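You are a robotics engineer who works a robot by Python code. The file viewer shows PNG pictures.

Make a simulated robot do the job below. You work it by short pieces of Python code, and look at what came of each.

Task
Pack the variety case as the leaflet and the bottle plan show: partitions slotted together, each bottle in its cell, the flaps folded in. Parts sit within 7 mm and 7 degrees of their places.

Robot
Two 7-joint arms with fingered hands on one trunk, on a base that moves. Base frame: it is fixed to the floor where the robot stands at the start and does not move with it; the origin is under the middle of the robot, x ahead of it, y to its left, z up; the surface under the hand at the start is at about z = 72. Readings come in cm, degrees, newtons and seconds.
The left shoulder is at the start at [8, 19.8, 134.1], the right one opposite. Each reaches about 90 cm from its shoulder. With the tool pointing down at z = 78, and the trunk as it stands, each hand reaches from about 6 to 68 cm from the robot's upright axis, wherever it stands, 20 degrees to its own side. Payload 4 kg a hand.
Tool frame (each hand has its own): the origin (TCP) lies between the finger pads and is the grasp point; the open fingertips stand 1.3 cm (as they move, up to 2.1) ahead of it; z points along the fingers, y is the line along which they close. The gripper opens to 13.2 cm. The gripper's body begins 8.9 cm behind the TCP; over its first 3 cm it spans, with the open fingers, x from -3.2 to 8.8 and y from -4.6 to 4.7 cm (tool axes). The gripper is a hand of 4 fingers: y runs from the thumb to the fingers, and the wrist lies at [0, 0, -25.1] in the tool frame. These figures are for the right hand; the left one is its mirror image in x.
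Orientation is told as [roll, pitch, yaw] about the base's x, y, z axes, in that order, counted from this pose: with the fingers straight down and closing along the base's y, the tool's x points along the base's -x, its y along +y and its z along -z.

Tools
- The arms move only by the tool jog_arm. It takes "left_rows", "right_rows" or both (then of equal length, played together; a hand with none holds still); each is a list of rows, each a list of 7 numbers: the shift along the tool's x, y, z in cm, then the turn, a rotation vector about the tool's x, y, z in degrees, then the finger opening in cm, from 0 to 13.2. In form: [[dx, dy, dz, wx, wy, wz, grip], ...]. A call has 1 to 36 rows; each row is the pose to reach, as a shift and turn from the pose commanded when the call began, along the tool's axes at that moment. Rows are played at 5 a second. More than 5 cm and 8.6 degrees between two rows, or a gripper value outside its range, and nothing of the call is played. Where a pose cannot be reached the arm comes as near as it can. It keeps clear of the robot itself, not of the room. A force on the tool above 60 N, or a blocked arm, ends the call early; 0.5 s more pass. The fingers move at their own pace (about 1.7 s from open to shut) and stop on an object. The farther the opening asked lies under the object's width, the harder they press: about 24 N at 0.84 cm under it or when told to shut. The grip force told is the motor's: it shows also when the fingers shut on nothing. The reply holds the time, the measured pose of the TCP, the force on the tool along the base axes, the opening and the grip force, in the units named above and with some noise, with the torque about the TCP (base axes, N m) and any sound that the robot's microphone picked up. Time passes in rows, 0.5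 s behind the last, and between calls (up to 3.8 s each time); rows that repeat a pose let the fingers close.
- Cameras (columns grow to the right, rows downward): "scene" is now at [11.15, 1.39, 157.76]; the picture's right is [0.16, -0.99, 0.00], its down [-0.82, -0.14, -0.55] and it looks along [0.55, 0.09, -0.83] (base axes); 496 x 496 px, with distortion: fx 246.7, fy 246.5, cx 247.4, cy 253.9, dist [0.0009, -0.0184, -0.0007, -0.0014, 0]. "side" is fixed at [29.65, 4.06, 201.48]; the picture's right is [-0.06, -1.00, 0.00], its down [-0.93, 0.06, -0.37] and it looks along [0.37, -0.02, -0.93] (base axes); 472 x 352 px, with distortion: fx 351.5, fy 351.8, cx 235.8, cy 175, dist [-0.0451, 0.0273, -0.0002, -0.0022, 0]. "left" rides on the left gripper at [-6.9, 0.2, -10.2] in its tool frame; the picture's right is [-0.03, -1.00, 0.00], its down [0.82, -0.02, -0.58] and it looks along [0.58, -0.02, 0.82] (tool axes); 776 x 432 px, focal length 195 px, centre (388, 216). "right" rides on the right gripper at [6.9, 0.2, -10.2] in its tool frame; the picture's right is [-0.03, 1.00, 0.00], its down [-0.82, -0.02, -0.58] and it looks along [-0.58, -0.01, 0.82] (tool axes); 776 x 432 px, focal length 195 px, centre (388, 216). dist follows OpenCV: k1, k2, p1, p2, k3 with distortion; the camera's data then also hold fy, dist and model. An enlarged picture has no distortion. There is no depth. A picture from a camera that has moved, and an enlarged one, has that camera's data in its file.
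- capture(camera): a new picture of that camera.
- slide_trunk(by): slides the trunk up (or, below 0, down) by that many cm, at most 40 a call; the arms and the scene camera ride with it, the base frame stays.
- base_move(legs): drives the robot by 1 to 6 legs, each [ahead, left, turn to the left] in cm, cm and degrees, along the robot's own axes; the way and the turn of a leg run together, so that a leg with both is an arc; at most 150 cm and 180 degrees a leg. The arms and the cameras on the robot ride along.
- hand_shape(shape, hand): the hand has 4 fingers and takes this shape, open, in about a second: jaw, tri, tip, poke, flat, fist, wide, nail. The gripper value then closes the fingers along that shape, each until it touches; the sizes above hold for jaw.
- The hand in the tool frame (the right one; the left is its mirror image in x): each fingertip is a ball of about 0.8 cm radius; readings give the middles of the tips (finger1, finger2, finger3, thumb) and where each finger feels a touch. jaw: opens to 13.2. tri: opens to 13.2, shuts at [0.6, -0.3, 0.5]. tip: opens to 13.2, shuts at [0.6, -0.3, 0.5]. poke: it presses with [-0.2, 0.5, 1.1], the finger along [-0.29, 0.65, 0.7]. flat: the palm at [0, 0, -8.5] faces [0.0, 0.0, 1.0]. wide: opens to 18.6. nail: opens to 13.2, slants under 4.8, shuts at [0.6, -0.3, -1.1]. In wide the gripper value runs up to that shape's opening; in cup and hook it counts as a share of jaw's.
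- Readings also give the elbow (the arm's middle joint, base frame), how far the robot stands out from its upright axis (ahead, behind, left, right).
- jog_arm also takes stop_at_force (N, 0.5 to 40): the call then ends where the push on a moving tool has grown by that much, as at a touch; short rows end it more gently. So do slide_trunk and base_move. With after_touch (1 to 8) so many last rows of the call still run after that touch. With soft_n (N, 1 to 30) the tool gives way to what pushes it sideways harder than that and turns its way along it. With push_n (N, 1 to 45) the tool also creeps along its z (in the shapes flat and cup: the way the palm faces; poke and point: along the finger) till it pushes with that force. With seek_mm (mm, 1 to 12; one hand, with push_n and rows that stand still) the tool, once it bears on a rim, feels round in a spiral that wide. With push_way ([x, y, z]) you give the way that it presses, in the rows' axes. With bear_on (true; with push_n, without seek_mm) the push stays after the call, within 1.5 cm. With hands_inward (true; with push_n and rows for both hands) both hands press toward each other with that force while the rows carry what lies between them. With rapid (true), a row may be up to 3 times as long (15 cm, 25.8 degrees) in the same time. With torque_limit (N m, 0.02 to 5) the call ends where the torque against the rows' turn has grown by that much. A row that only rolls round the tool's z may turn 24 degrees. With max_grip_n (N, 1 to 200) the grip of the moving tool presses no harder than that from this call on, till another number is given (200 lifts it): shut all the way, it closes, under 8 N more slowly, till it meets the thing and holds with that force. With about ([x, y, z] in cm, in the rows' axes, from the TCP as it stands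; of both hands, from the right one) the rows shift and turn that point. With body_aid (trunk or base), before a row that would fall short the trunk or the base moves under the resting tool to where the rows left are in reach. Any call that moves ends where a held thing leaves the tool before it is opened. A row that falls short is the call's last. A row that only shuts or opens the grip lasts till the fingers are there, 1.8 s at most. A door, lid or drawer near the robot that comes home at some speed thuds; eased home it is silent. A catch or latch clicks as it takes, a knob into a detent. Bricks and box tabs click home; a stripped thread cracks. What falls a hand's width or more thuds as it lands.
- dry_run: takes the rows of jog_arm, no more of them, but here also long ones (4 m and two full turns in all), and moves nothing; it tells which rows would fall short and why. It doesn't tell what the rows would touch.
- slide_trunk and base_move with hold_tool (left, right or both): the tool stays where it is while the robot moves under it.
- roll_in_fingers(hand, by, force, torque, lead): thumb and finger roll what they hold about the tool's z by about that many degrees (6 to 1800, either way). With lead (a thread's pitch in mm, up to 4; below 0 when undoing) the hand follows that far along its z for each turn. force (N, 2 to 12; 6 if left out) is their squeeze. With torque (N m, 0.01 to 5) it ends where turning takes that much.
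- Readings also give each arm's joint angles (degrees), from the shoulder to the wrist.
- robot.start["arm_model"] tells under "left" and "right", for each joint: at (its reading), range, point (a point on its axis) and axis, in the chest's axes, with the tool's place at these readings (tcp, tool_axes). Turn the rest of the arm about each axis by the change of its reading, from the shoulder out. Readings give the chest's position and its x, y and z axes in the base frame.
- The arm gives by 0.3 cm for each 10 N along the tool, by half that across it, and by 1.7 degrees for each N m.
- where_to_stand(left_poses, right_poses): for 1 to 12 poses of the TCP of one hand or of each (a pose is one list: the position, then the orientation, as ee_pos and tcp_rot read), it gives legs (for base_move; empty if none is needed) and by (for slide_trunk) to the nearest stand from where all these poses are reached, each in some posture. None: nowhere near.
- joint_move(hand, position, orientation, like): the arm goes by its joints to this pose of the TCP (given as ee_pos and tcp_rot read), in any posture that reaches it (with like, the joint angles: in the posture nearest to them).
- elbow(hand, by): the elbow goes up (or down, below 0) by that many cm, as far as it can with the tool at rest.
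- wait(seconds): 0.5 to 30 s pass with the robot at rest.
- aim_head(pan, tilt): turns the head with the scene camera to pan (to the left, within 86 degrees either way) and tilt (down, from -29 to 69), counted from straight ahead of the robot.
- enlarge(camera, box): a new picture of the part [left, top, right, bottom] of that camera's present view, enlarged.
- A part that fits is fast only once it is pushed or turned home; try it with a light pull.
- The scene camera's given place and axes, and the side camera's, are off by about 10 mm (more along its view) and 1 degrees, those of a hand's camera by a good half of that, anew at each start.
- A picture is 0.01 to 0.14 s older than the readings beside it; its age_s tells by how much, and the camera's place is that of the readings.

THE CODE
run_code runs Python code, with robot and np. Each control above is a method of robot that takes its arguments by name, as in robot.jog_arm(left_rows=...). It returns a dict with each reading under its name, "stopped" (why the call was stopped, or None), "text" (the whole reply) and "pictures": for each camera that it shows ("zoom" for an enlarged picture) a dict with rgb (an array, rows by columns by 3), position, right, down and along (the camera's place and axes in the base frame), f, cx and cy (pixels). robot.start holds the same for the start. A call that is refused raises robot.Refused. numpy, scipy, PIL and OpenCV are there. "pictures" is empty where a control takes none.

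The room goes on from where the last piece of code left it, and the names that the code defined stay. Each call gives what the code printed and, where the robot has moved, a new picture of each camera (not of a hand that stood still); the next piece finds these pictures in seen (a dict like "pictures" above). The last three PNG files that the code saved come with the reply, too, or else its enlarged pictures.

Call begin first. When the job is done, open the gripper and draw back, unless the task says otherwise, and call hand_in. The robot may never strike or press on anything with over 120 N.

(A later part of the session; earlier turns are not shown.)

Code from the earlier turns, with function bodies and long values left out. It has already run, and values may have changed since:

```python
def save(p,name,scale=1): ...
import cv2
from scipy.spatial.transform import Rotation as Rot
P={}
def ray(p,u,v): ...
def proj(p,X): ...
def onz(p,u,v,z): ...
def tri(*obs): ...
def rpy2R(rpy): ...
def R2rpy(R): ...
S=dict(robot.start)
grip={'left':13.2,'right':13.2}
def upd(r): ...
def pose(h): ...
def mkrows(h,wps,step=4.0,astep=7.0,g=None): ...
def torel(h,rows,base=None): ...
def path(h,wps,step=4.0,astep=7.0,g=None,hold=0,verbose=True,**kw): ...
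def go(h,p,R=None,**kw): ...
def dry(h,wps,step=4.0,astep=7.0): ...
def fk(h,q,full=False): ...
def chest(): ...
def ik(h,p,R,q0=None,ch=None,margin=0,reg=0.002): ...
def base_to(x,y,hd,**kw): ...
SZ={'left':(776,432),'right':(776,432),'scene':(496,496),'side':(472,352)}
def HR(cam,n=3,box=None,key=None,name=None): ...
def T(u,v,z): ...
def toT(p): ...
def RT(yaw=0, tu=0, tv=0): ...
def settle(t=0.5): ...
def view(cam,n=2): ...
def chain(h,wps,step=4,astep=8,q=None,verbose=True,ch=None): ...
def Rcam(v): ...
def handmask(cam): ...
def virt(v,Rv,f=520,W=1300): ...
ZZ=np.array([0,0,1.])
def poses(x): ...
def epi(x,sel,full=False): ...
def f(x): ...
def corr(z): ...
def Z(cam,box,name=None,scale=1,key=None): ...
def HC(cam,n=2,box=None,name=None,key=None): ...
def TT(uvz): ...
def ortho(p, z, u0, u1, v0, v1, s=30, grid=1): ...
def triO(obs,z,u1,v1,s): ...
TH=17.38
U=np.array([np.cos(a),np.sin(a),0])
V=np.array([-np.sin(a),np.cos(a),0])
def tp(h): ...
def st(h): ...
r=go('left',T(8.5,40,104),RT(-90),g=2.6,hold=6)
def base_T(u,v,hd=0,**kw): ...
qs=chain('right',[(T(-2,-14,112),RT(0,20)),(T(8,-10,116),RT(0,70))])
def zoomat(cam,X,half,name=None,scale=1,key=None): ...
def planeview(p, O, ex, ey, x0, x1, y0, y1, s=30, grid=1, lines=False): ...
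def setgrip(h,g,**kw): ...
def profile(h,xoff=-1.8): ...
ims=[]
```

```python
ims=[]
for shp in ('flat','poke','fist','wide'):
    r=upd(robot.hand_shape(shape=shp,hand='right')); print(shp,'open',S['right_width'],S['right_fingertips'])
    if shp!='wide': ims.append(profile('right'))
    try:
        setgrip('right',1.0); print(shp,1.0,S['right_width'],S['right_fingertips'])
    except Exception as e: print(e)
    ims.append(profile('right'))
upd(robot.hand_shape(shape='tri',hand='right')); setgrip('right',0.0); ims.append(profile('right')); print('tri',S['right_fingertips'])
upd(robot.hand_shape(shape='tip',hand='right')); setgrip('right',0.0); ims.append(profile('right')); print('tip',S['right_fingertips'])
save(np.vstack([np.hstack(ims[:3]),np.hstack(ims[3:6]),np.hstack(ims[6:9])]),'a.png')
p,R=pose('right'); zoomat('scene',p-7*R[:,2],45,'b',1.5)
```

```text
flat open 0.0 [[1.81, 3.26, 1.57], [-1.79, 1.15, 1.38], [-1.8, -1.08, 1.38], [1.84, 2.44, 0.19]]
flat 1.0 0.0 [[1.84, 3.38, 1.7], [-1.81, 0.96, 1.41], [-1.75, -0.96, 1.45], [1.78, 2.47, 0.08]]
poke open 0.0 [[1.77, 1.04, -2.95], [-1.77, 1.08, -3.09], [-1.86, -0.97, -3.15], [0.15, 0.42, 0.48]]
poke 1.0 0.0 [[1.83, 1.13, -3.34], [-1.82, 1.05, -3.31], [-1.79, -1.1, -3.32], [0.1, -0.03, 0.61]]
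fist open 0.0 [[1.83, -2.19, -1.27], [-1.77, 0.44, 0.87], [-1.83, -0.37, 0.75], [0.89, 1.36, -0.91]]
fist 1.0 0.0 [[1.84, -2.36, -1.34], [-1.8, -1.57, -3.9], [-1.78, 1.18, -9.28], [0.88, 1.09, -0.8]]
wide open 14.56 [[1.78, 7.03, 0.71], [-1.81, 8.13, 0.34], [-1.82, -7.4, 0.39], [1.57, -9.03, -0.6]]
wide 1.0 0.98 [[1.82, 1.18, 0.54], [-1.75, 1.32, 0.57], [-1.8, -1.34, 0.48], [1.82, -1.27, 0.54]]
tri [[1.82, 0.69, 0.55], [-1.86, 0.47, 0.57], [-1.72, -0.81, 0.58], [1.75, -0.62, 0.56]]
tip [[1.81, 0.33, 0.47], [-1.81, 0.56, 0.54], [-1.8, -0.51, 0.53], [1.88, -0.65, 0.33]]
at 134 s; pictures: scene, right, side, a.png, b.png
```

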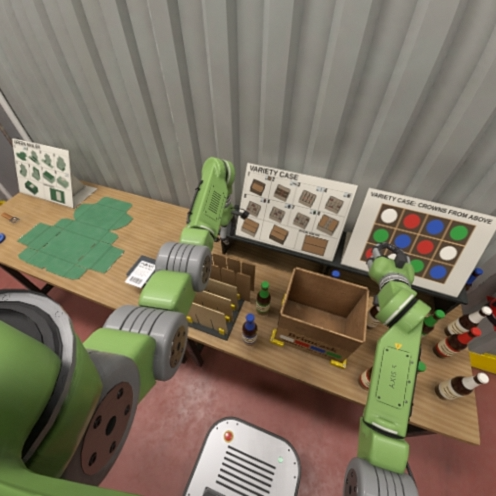

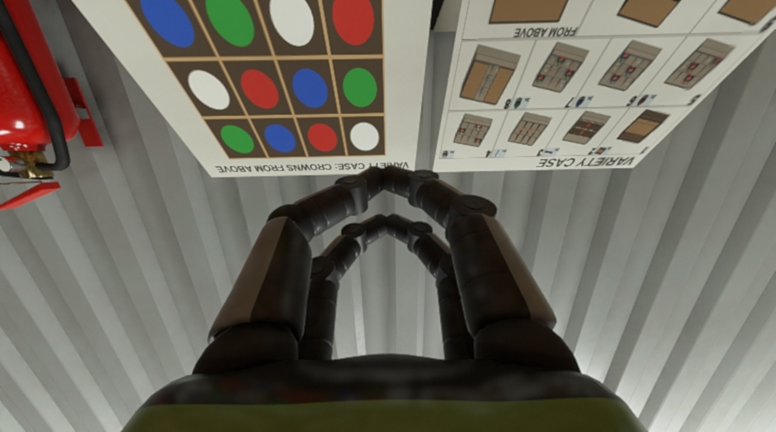

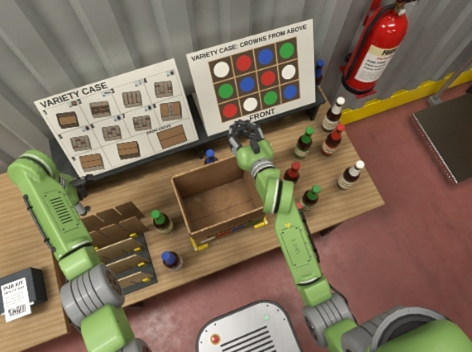

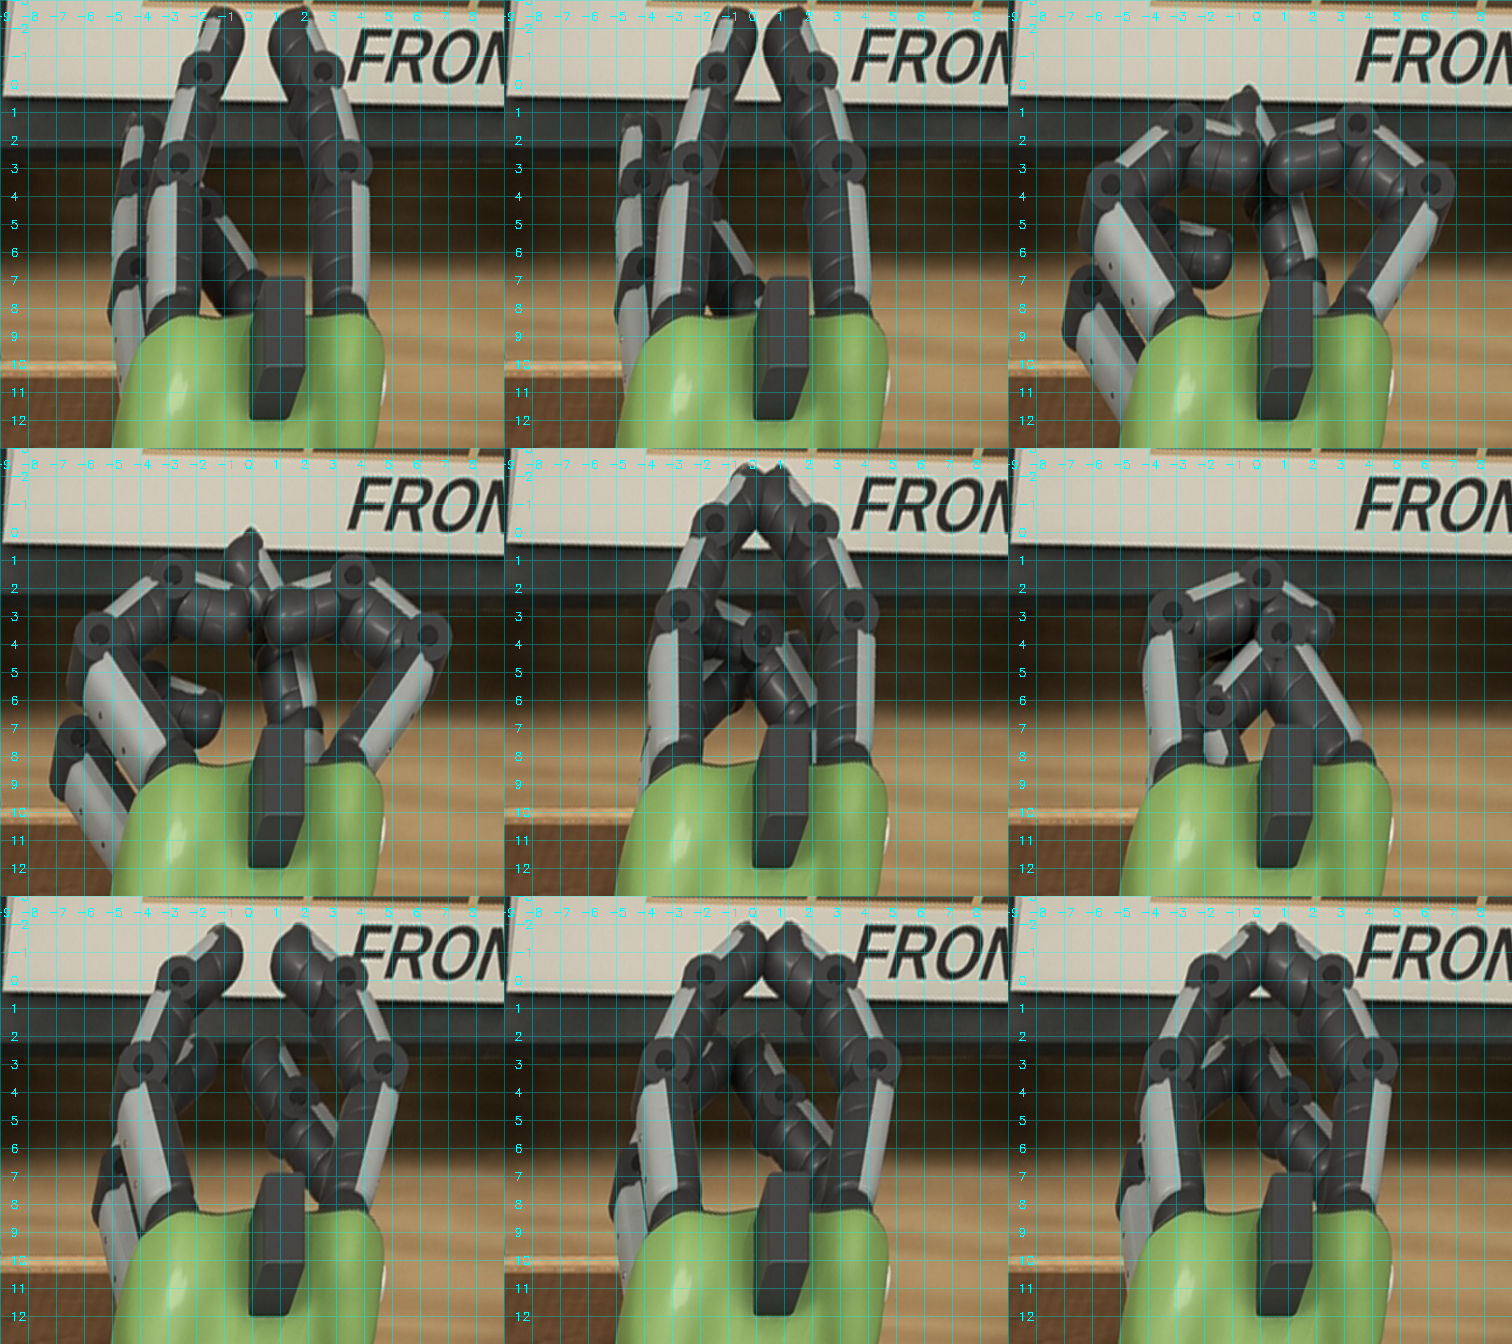

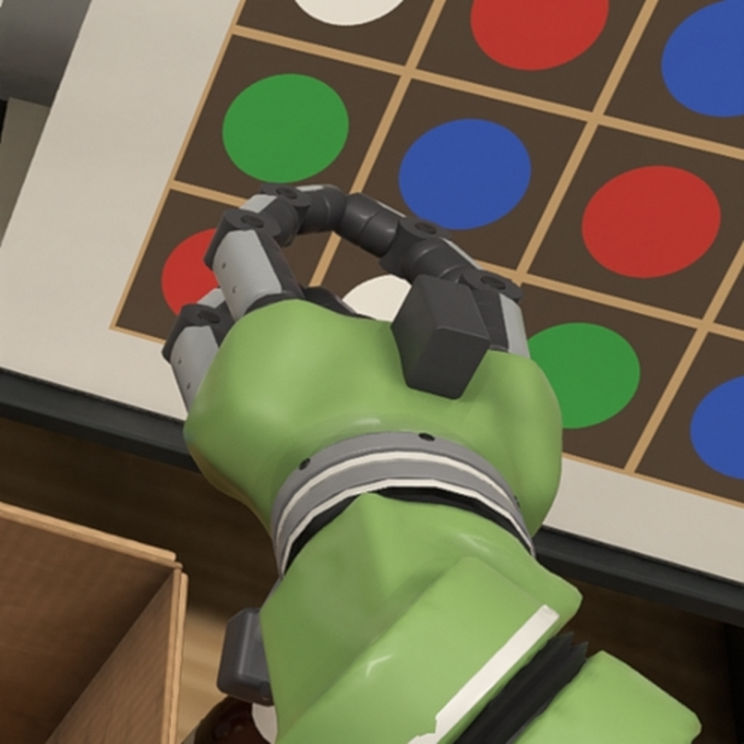

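```python
upd(robot.hand_shape(shape='jaw',hand='right')); grip['right']=13.2
path('right',[(T(-2,-16,112),RT(0,20)),(T(-10,-36,108),RT(-20))],g=6)
go('left',T(8.5,39.95,95),RT(-90),g=2.0,hold=2)
go('left',T(8.5,39.95,94),RT(-90),hold=1)
Z('left',[238,50,538,290],'a',1.5)
```

```text
right uvz [-10.1  -35.98 108.37] yaw -19.8 tu 0.3 tv -0.1 F [-1.25 -0.66 -0.1 ] M [-0.01  0.   -0.02] w 5.92 gf 0.0 q [32, -3, 79, 35, 123, 144, 21] 
left uvz [ 8.62 40.06 94.98] yaw -90.1 tu -0.2 tv 0.0 F [-0.48  0.47  0.5 ] M [-0.01 -0.02 -0.01] w 1.9 gf 0.0 q [12, 52, 5, 28, 148, 102, 137] 
left uvz [ 8.56 39.84 94.02] yaw -89.9 tu -0.1 tv 0.1 F [0.62 0.64 0.3 ] M [ 0.03 -0.03  0.  ] w 1.98 gf 0.0 q [12, 52, 3, 27, 149, 100, 138]
at 141 s; pictures: scene, right, left, side, a.png
```

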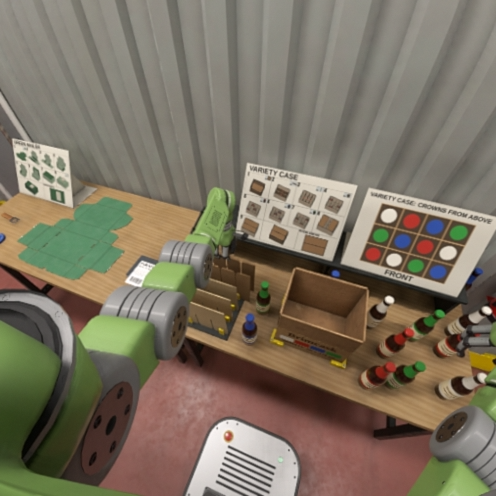

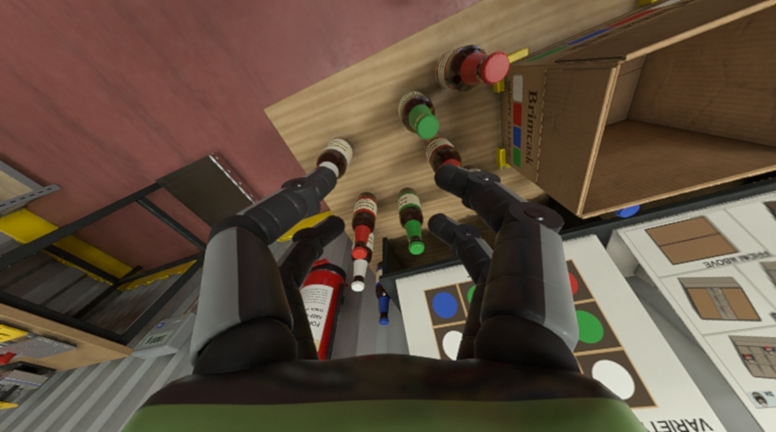

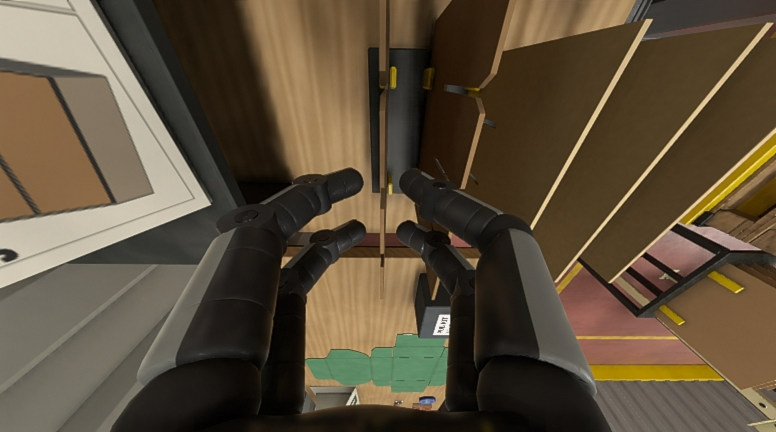

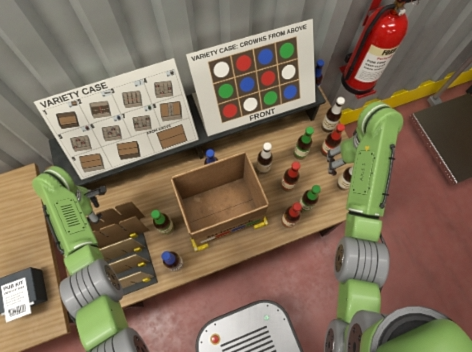

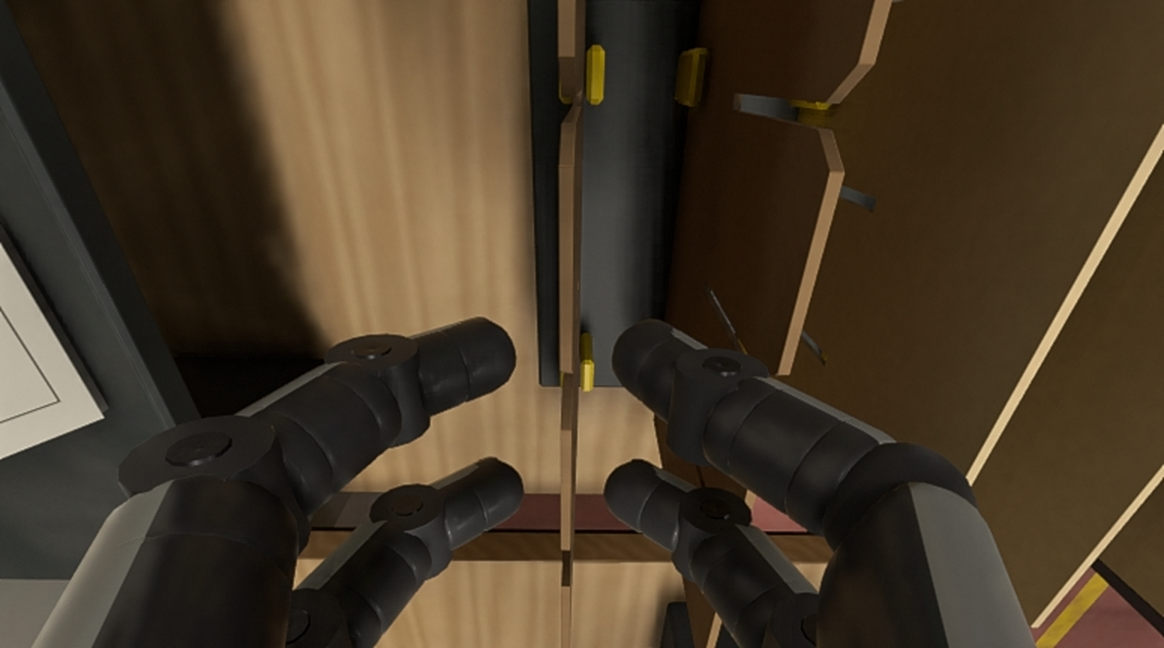

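```python
wps=[(T(8.5,39.95,89.8),RT(-90)),(T(8.5,39.95,113.5),RT(-90)),(T(3.14,20,113.5),RT(-90)),(T(3.14,0,113.5),RT(-90)),(T(3.14,0,89.5),RT(-90))]
print(dry('left',wps))
qs=chain('left',wps)
print(toT(chest()[0]))
```

```text
left hand would fall short: row 1, 5 (row 1: the arm is stretched; short by 1.9 cm and 0.0 degrees; the last pose is in reach with the trunk moved by -5.0 cm; with body_aid the robot looks for a place from which the rows are in reach)
left fingertips at the last pose, as now bent (base frame): [[70.7, 6.5, 88.9], [69.6, 10.0, 88.9], [66.2, 8.9, 88.9], [67.2, 5.5, 88.9]]
  short [ 8.53 39.9  91.91] [ 12.  66. -12.  19. 155.  86. 143.] 0.15 0.24
  short [ 8.5  39.95 89.8 ] [ 12.  64. -12.  19. 156.  83. 144.] 0.68 1.06
  short [ 3.14 -0.   93.5 ] [-27.  56. -12.  44. 147. 105. 172.] 1.25 1.96
  short [ 3.14 -0.   89.5 ] [-26.  54. -12.  42. 152.  99. 172.] 2.5 4.24
end q [-26.  54. -12.  42. 152.  99. 172.] worst 6.74
[-57.26   8.11 143.27]
at 141 s; pictures: scene, side
```

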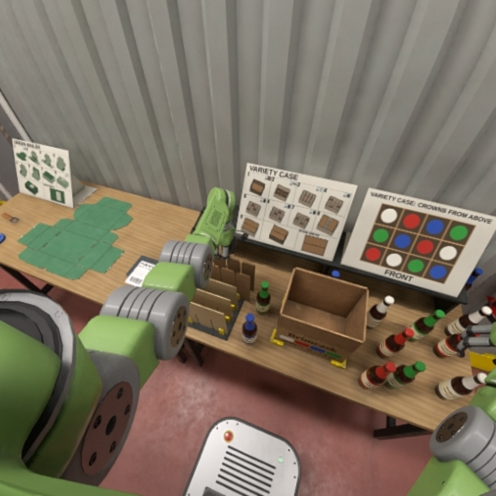

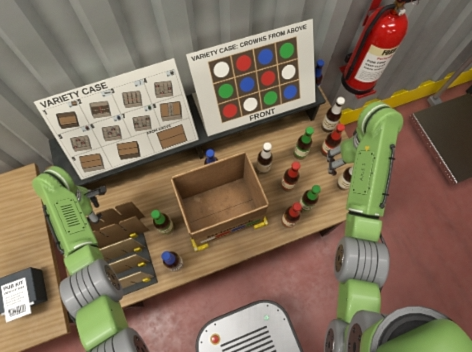

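```python
go('left',T(4,38,106),RT(-90))
path('left',[(T(0,36,106),RT(-180)),(T(0,36,106),RT(-270))])
base_T(-52,3)
wps=[(T(8.5,39.95,100),RT(90)),(T(8.5,39.95,89.8),RT(90)),(T(8.5,39.95,113.5),RT(90)),(T(5,20,113.5),RT(90)),(T(3.14,0,113.5),RT(90)),(T(3.14,0,89.5),RT(90))]
print(dry('left',wps))
qs=chain('left',wps)
```

```text
left uvz [  3.53  38.11 105.81] yaw -90.2 tu 0.2 tv -0.0 F [-0.93  0.71  0.1 ] M [-0.01 -0.04 -0.03] w 1.99 gf 0.1 q [11, 24, 43, 41, 127, 139, 116] 
left uvz [  0.26  35.83 106.3 ] yaw 90.1 tu -0.3 tv 0.2 F [ 0.43  0.7  -0.7 ] M [-0.03  0.03 -0.01] w 1.99 gf 0.1 q [9, 10, 77, 14, 135, 127, -54] 
base [15.01, -6.05, 17.4] chest [16.04, -6.05, 142.82] None
  base in T [-51.96   3.05 142.8 ] None
every row is in reach
left fingertips at the last pose, as now bent (base frame): [[66.6, 8.8, 89.1], [67.7, 5.4, 89.1], [71.1, 6.5, 89.1], [70.1, 9.9, 89.1]]
end q [-26.  22.  38.  22. 150.  99.  -5.] worst 0.0
at 151 s; pictures: scene, right, left, side
```

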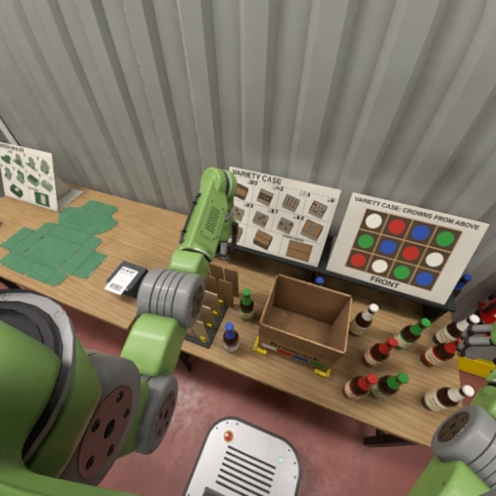

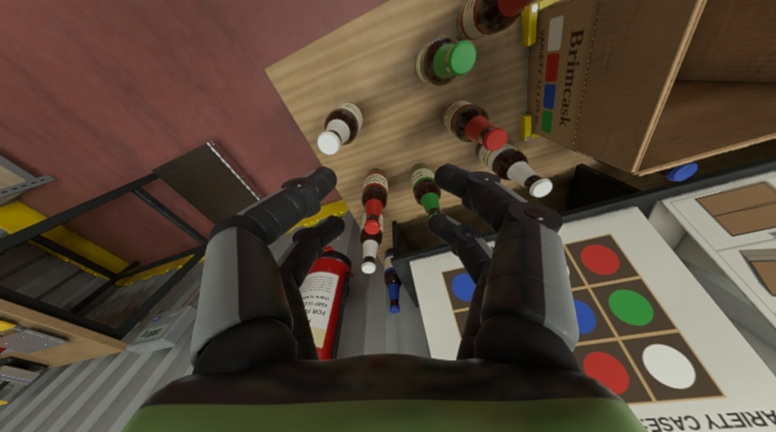

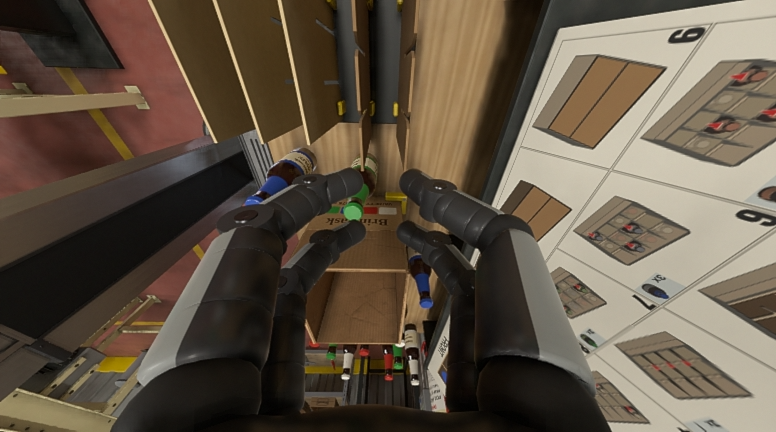

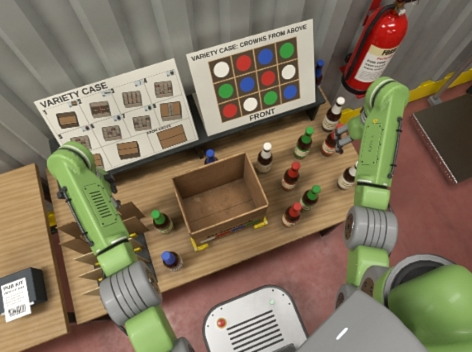

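```python
def avg(h,n=3):
    ps=[];Rs=[];Fs=[];Ms=[]
    for i in range(n):
        settle(); p,R=pose(h); ps.append(p); Rs.append(R); Fs.append(S[h+'_mean force'] if h+'_mean force' in S else S[h+'_ft_force']); Ms.append(S[h+'_moment'])
    S[h+'_ee_pos']=np.mean(ps,0); S[h+'_tcp_rot']=R2rpy(Rot.from_matrix(np.array(Rs)).mean().as_matrix()); S[h+'_ft_force']=np.mean(Fs,0); S[h+'_moment']=np.mean(Ms,0)
    return pose(h)
def fine(h,p,R,n=3,its=2,tol=0.06,**kw):
    for i in range(its):
        p0,R0_=avg(h,n)
        if np.linalg.norm(p0-p)<tol and np.degrees(Rot.from_matrix(R0_.T@R).magnitude())<0.15: break
        go(h,p,R,verbose=False,**kw)
    else: avg(h,n)
    st(h)
go('left',T(8.5,39.95,95),RT(90))
fine('left',T(8.5,39.95,94.5),RT(90))
Z('left',[238,50,538,290],'a',1.2)
r=go('left',T(8.5,39.95,89.8),RT(90),step=1,stop_at_force=4)
fine('left',T(8.5,39.95,89.8),RT(90))
Z('left',[238,50,538,290],'b',1.2)
```

```text
left uvz [ 8.93 39.89 95.1 ] yaw 90.2 tu -0.3 tv 0.1 F [ 0.57 -0.18 -0.1 ] M [-0.01  0.    0.02] w 1.99 gf 0.1 q [18, 30, 42, 15, 147, 105, -51] 
left uvz [ 8.61 39.96 94.56] yaw 89.7 tu 0.2 tv -0.0 F [ 0.24 -0.12 -0.08] M [ 0.01 -0.    0.03] w 1.99 gf 0.1 q [18, 27, 44, 17, 147, 106, -52] 
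left uvz [ 8.5  39.94 89.57] yaw 90.2 tu 0.1 tv -0.1 F [0.6  0.23 1.2 ] M [-0.01  0.01 -0.01] w 1.99 gf 0.2 q [18, 31, 32, 17, 151, 97, -47] 
left uvz [ 8.26 39.96 89.85] yaw 89.6 tu -0.2 tv 0.3 F [ 0.04 -0.02  0.05] M [-0.01 -0.01  0.01] w 1.99 gf 0.2 q [18, 32, 33, 17, 150, 97, -48]
at 167 s; pictures: scene, left, side, a.png, b.png
```

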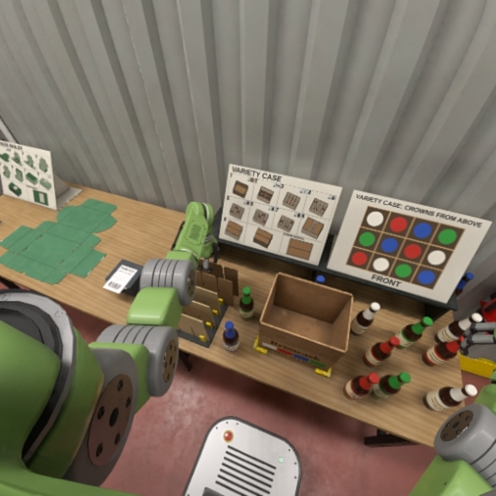

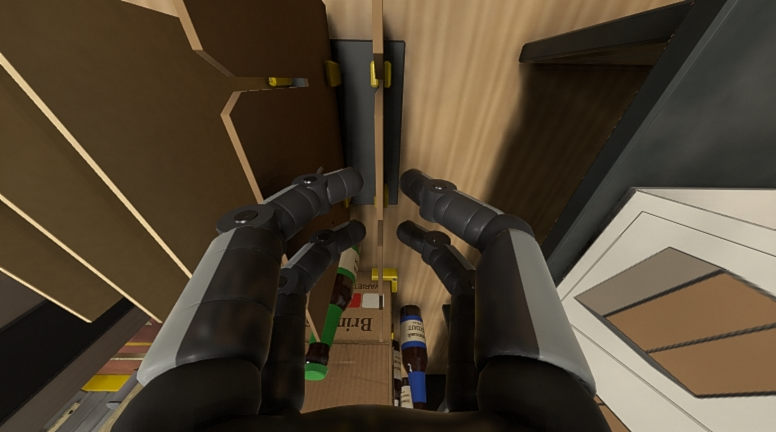

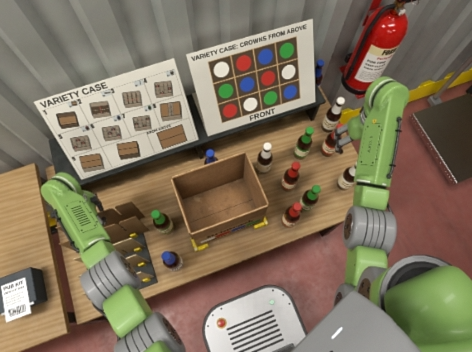

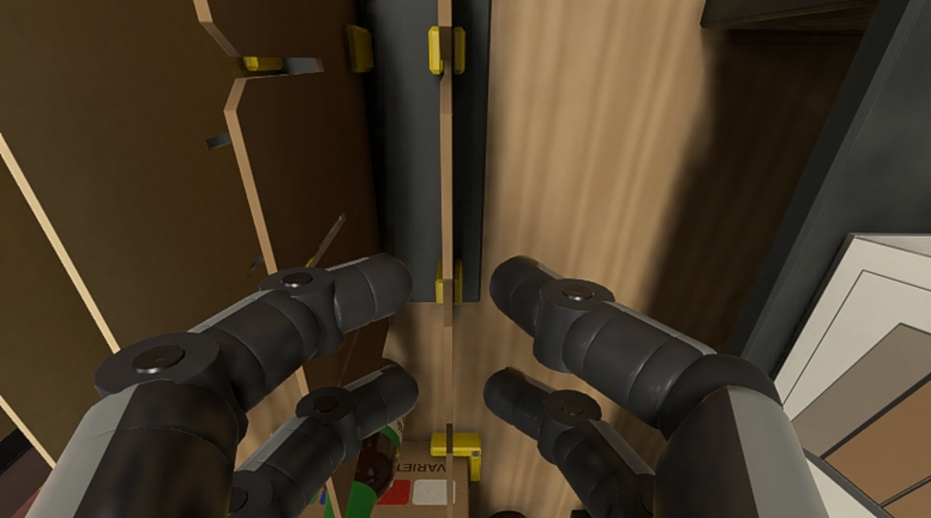

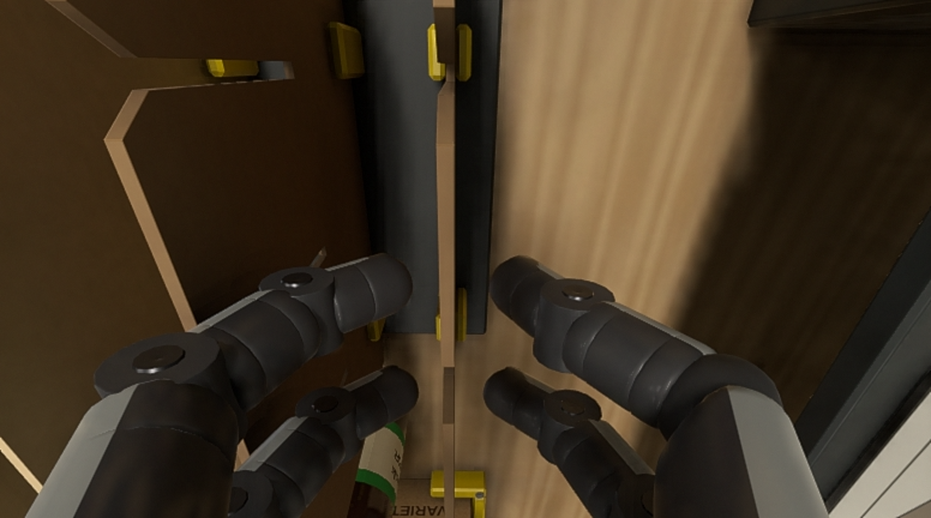

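```python
L=[];ims=[]
for i in range(24):
    settle(1.0); L.append(np.r_[tp('left'),S['left_tcp_rot'],tp('right'),toT(chest()[0])])
    if i%8==0: ims.append(Z('left',[338,150,438,206],key='tmp')['rgb'])
L=np.array(L); print(L[::2]); print(L.mean(0)); print(L.std(0))
for im in ims[1:]:
    print(cv2.phaseCorrelate(cv2.cvtColor(ims[0],cv2.COLOR_RGB2GRAY).astype(float),cv2.cvtColor(im,cv2.COLOR_RGB2GRAY).astype(float)))
```

```text
[[  8.26  39.96  89.85   0.2   -0.3  107.    -4.64 -40.97 107.94 -51.76   3.12 141.76]
 [  8.26  39.96  89.85   0.2   -0.3  107.    -4.64 -40.98 107.94 -51.76   3.12 141.76]
 [  8.26  39.96  89.85   0.2   -0.3  107.    -4.64 -40.97 107.94 -51.76   3.12 141.76]
 [  8.26  39.96  89.85   0.2   -0.3  107.    -4.64 -40.98 107.94 -51.76   3.12 141.76]
 [  8.26  39.96  89.85   0.2   -0.3  107.    -4.64 -40.98 107.94 -51.76   3.12 141.76]
 [  8.26  39.96  89.85   0.2   -0.3  107.    -4.64 -40.97 107.94 -51.76   3.12 141.76]
 [  8.26  39.96  89.85   0.2   -0.3  107.    -4.64 -40.97 107.94 -51.76   3.12 141.76]
 [  8.26  39.96  89.85   0.2   -0.3  107.    -4.64 -40.97 107.94 -51.76   3.12 141.76]
 [  8.26  39.96  89.85   0.2   -0.3  107.    -4.64 -40.98 107.94 -51.76   3.12 141.76]
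 [  8.26  39.96  89.85   0.2   -0.3  107.    -4.64 -40.97 107.94 -51.76   3.12 141.76]
 [  8.26  39.96  89.85   0.2   -0.3  107.    -4.64 -40.97 107.94 -51.76   3.12 141.76]
 [  8.26  39.96  89.85   0.2   -0.3  107.    -4.64 -40.97 107.94 -51.76   3.12 141.76]]
[  8.26  39.96  89.85   0.2   -0.3  107.    -4.64 -40.97 107.94 -51.76   3.12 141.76]
[0. 0. 0. 0. 0. 0. 0. 0. 0. 0. 0. 0.]
((-0.00875873297400176, 0.009310239567270173), 0.9994746885296625)
((0.00045674158531028297, 0.0002462108919871753), 1.0075059308118355)
at 191 s; pictures: scene, side, 300_zoom.png, 309_zoom.png, 318_zoom.png
```

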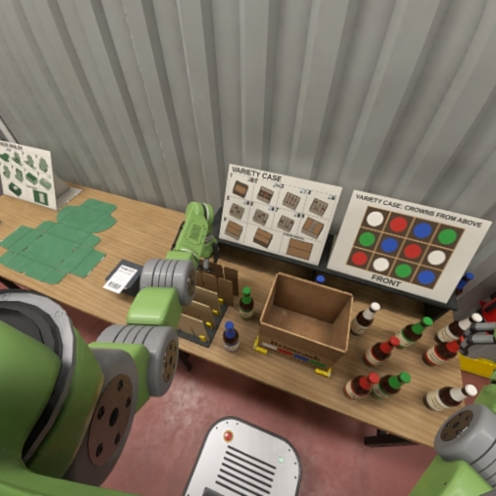

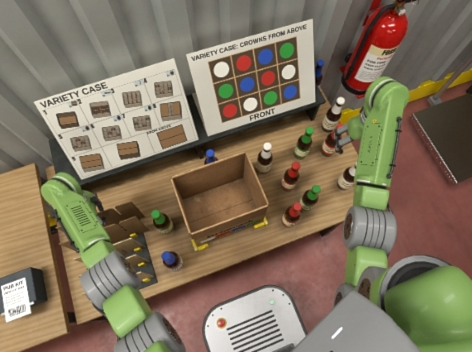

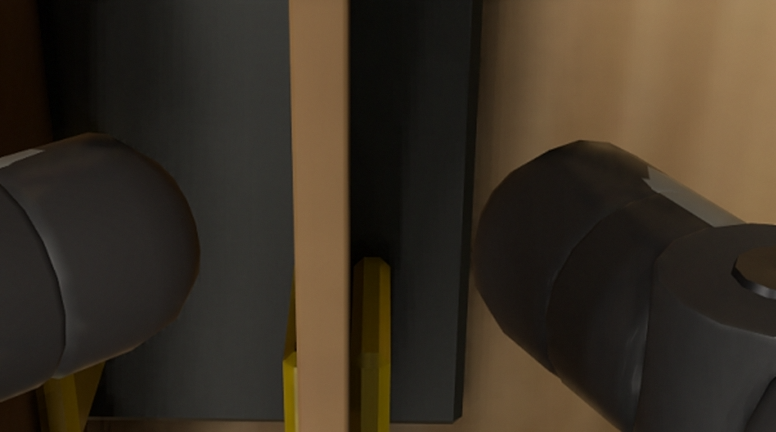

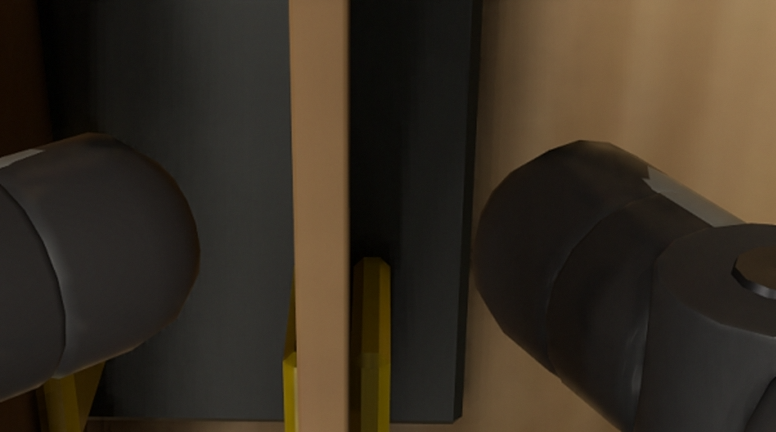

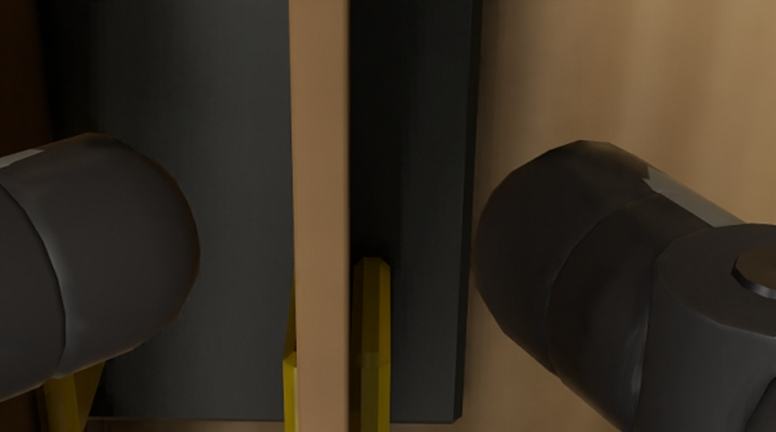

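```python
for i in range(8):
    dz=0.3 if i%2 else -0.3
    r=upd(robot.jog_arm(left_rows=[[0,0,dz,0,0,0,2.0]]*2))
    c=r['pictures']['left']; p,R=pose('left')
    print(tp('left'),np.array(S['left_tcp_rot']),'cam',toT(c['position']),'in tool',R.T@(c['position']-p),np.round(R.T@c['along'],4).tolist(),np.array(S['left_joint angles']))
```

```text
Traceback (most recent call last):
  File "code29", line 5, in <module>
    c=r['pictures']['left']; p,R=pose('left')
      ~~~~~~~~~~~~~^^^^^^^^
KeyError: 'left'
at 192 s; pictures: scene, left, side
```

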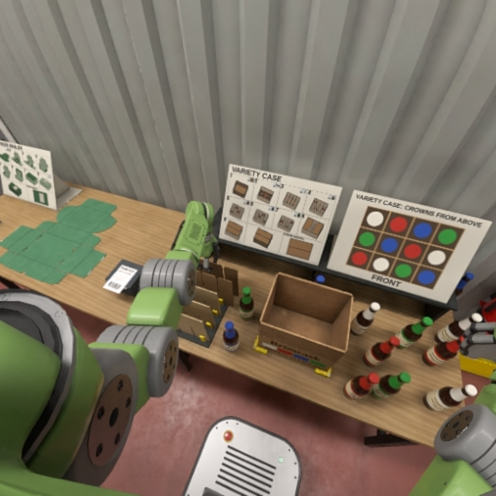

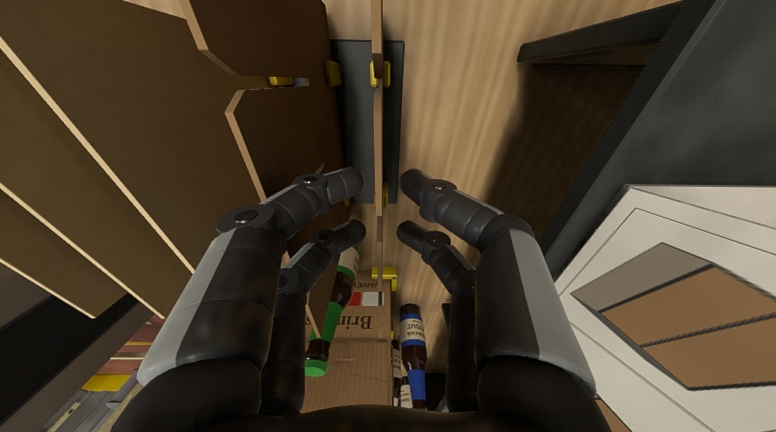

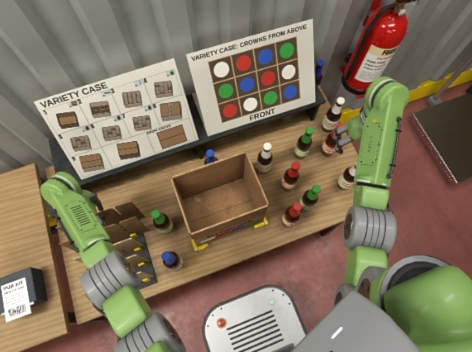

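```python
for i in range(1,10):
    dz=0.3 if i%2 else -0.3
    r=upd(robot.jog_arm(left_rows=[[0,0,dz,0,0,0,2.0]]*2))
    c=robot.capture(camera='left')['pictures']['left']; p,R=pose('left')
    print(tp('left'),np.array(S['left_tcp_rot']),'cam',toT(c['position']),'in tool',R.T@(c['position']-p),np.round(R.T@c['along'],4).tolist(),np.round(c['along'],4).tolist())
```

```text
[ 8.45 40.09 89.87] [  0.2  -0.3 107. ] cam [  8.35  46.72 100.07] in tool [ -6.69   0.18 -10.16] [0.5765, -0.0163, 0.8168] [0.1802, -0.5433, -0.8199]
[ 8.39 40.05 90.18] [  0.2  -0.4 107.1] cam [  8.29  46.65 100.43] in tool [ -6.67   0.16 -10.2 ] [0.5774, -0.0139, 0.8162] [0.1787, -0.5432, -0.8203]
[ 8.28 39.93 89.92] [  0.1  -0.2 107.1] cam [  8.35  46.76 100.06] in tool [ -6.87  -0.02 -10.12] [0.5752, -0.0118, 0.818] [0.1782, -0.544, -0.82]
[ 8.34 39.89 90.18] [  0.1  -0.3 107.1] cam [  8.37  46.76 100.3 ] in tool [ -6.92   0.02 -10.08] [0.5772, -0.0132, 0.8165] [0.1797, -0.5441, -0.8195]
[ 8.36 39.99 89.8 ] [  0.3  -0.3 107.1] cam [ 8.26 46.68 99.88] in tool [ -6.74   0.18 -10.04] [0.5777, -0.0167, 0.8161] [0.1805, -0.5444, -0.8192]
[ 8.34 40.02 90.17] [  0.2  -0.4 107. ] cam [  8.43  46.73 100.24] in tool [ -6.78  -0.02 -10.02] [0.579, -0.0159, 0.8152] [0.1801, -0.5444, -0.8193]
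[ 8.43 39.86 89.92] [  0.2  -0.4 107. ] cam [  8.36  46.78 100.01] in tool [ -6.99   0.16 -10.04] [0.5785, -0.0156, 0.8155] [0.1797, -0.544, -0.8196]
[ 8.41 39.91 90.15] [  0.1  -0.4 107.2] cam [  8.29  46.68 100.23] in tool [ -6.83   0.15 -10.03] [0.5772, -0.0117, 0.8166] [0.1788, -0.5429, -0.8206]
[ 8.34 39.97 89.87] [  0.2  -0.3 107. ] cam [ 8.24 46.74 99.95] in tool [ -6.82   0.18 -10.04] [0.5764, -0.0162, 0.817] [0.18, -0.5432, -0.8201]
at 197 s; pictures: scene, left, side
```

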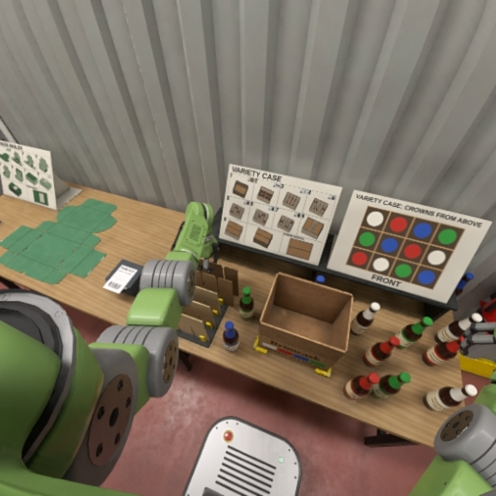

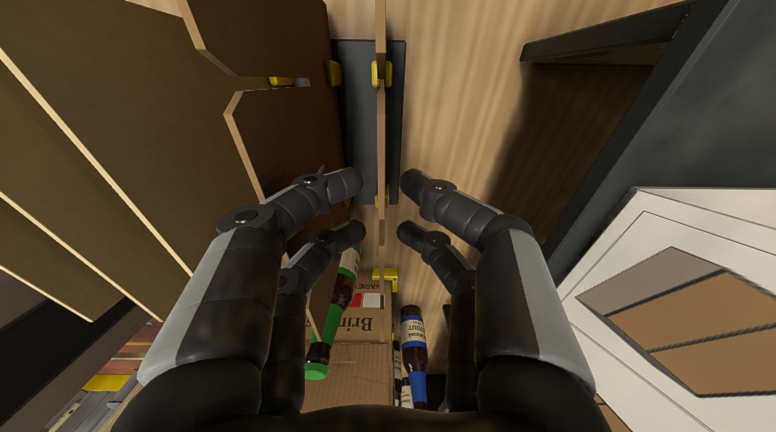

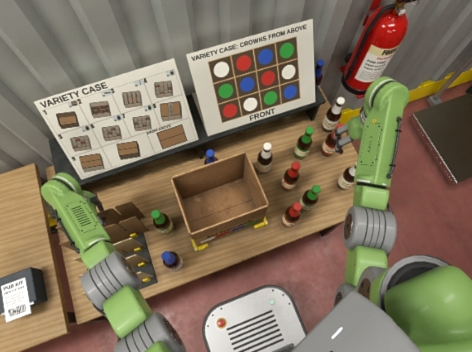

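```python
r=setgrip('left',0.0,max_grip_n=15); print(r['text'].split('right_ee_pos')[0])
settle(); st('left'); pg,Rg=pose('left')
Z('left',[288,0,488,111],'a',1)
r=go('left',pg+[0,0,6],Rg,step=1,stop_at_force=8)
r=go('left',T(*toT(pg)[:2],113.6),Rg,step=2.5)
```

```text
clock: 198.8
left_ee_pos: [61.68, 47.42, 89.86]
left_tcp_rot: [0.3, -0.3, 107.0]
left_ft_force: [0.1, 0.9, 0.0]
left_mean force: [0.13, -0.15, -0.04]
left_moment: [0.02, -0.03, 0.02]
left_width: 0.01
left_gripper_force: 14.9
left_shape: jaw
left_fingertips: [[-1.79, 0.75, 0.5], [1.79, 0.71, 0.45], [1.77, -0.61, 0.44], [-1.85, -0.61, 0.46]]
left_touch: [[-1.78, 0.1, 0.52], [1.88, 0.13, 0.36], [1.78, -0.03, 0.38], [-1.77, -0.12, 0.35]]
left_joint angles: [17.8, 31.2, 32.9, 17.4, 149.9, 97.7, -48.0]
left_elbow: [37.39, 30.12, 123.37]

left uvz [ 8.34 39.97 89.88] yaw 89.6 tu -0.2 tv 0.3 F [-0.63 -0.33  0.5 ] M [ 0.01 -0.    0.  ] w 0.01 gf 15.3 q [18, 31, 33, 17, 150, 98, -48] 
left uvz [ 8.41 40.01 96.06] yaw 89.7 tu -0.1 tv 0.4 F [-0.04  0.22 -0.1 ] M [0.01 0.04 0.01] w 0.01 gf 15.1 q [18, 26, 46, 18, 144, 109, -53] 
left uvz [  8.3   40.01 113.41] yaw 89.7 tu -0.4 tv 0.2 F [ 0.36 -0.53  0.  ] M [-0.03  0.04  0.04] w 0.0 gf 14.8 q [18, 32, 66, 11, 126, 139, -72]
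at 204 s; pictures: scene, left, side, a.png
```

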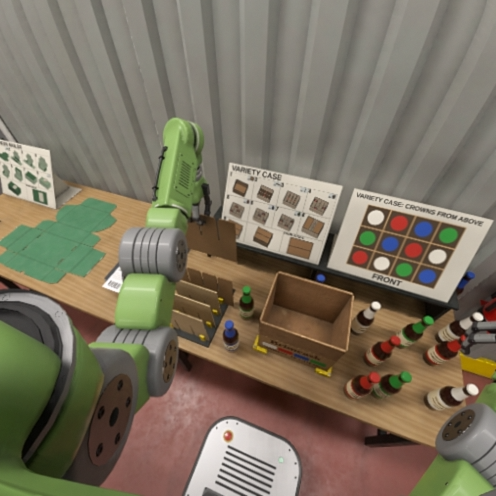

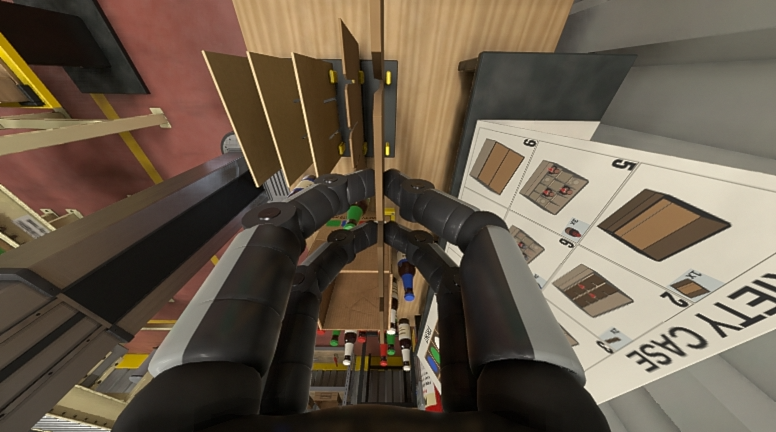

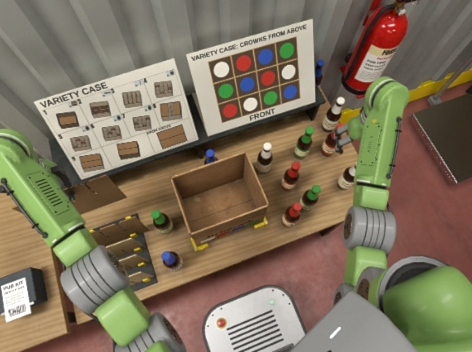

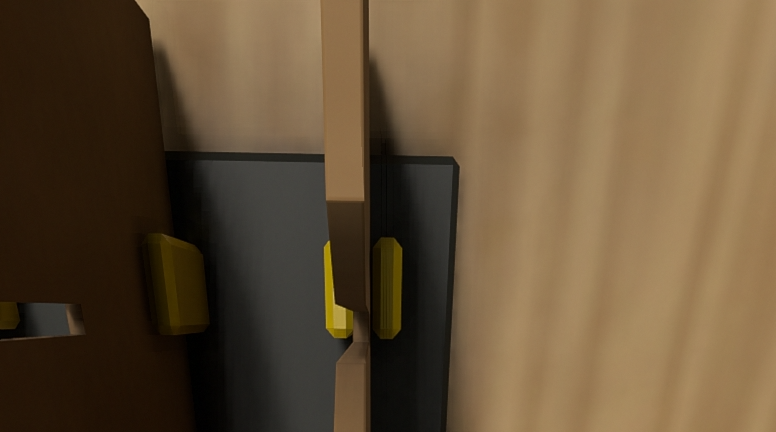

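```python
path('left',[(T(8.3,38,114.6),Rg),(T(6,20,114.6),Rg),(T(3.1,0.03,114.6),Rg)],step=2.5)
go('left',T(3.1,0.03,113.3),Rg)
upd(robot.aim_head(pan=0,tilt=52)); settle()
zs=zoomat('scene',T(3,0,100),55,'a',2); zd=zoomat('side',T(3,0,100),70,'b',2)
```

```text
left uvz [  2.96  -0.09 114.77] yaw 89.7 tu -0.3 tv 0.2 F [ 0.19  0.26 -0.5 ] M [-0.03  0.02 -0.01] w 0.0 gf 14.9 q [-26, 23, 71, 21, 114, 155, -40] 
left uvz [  3.04   0.11 113.31] yaw 89.8 tu -0.3 tv 0.0 F [ 0.23 -0.28  0.  ] M [-0.   -0.01  0.  ] w 0.0 gf 14.5 q [-26, 21, 71, 21, 120, 149, -35]
at 211 s; pictures: scene, left, side, a.png, b.png
```

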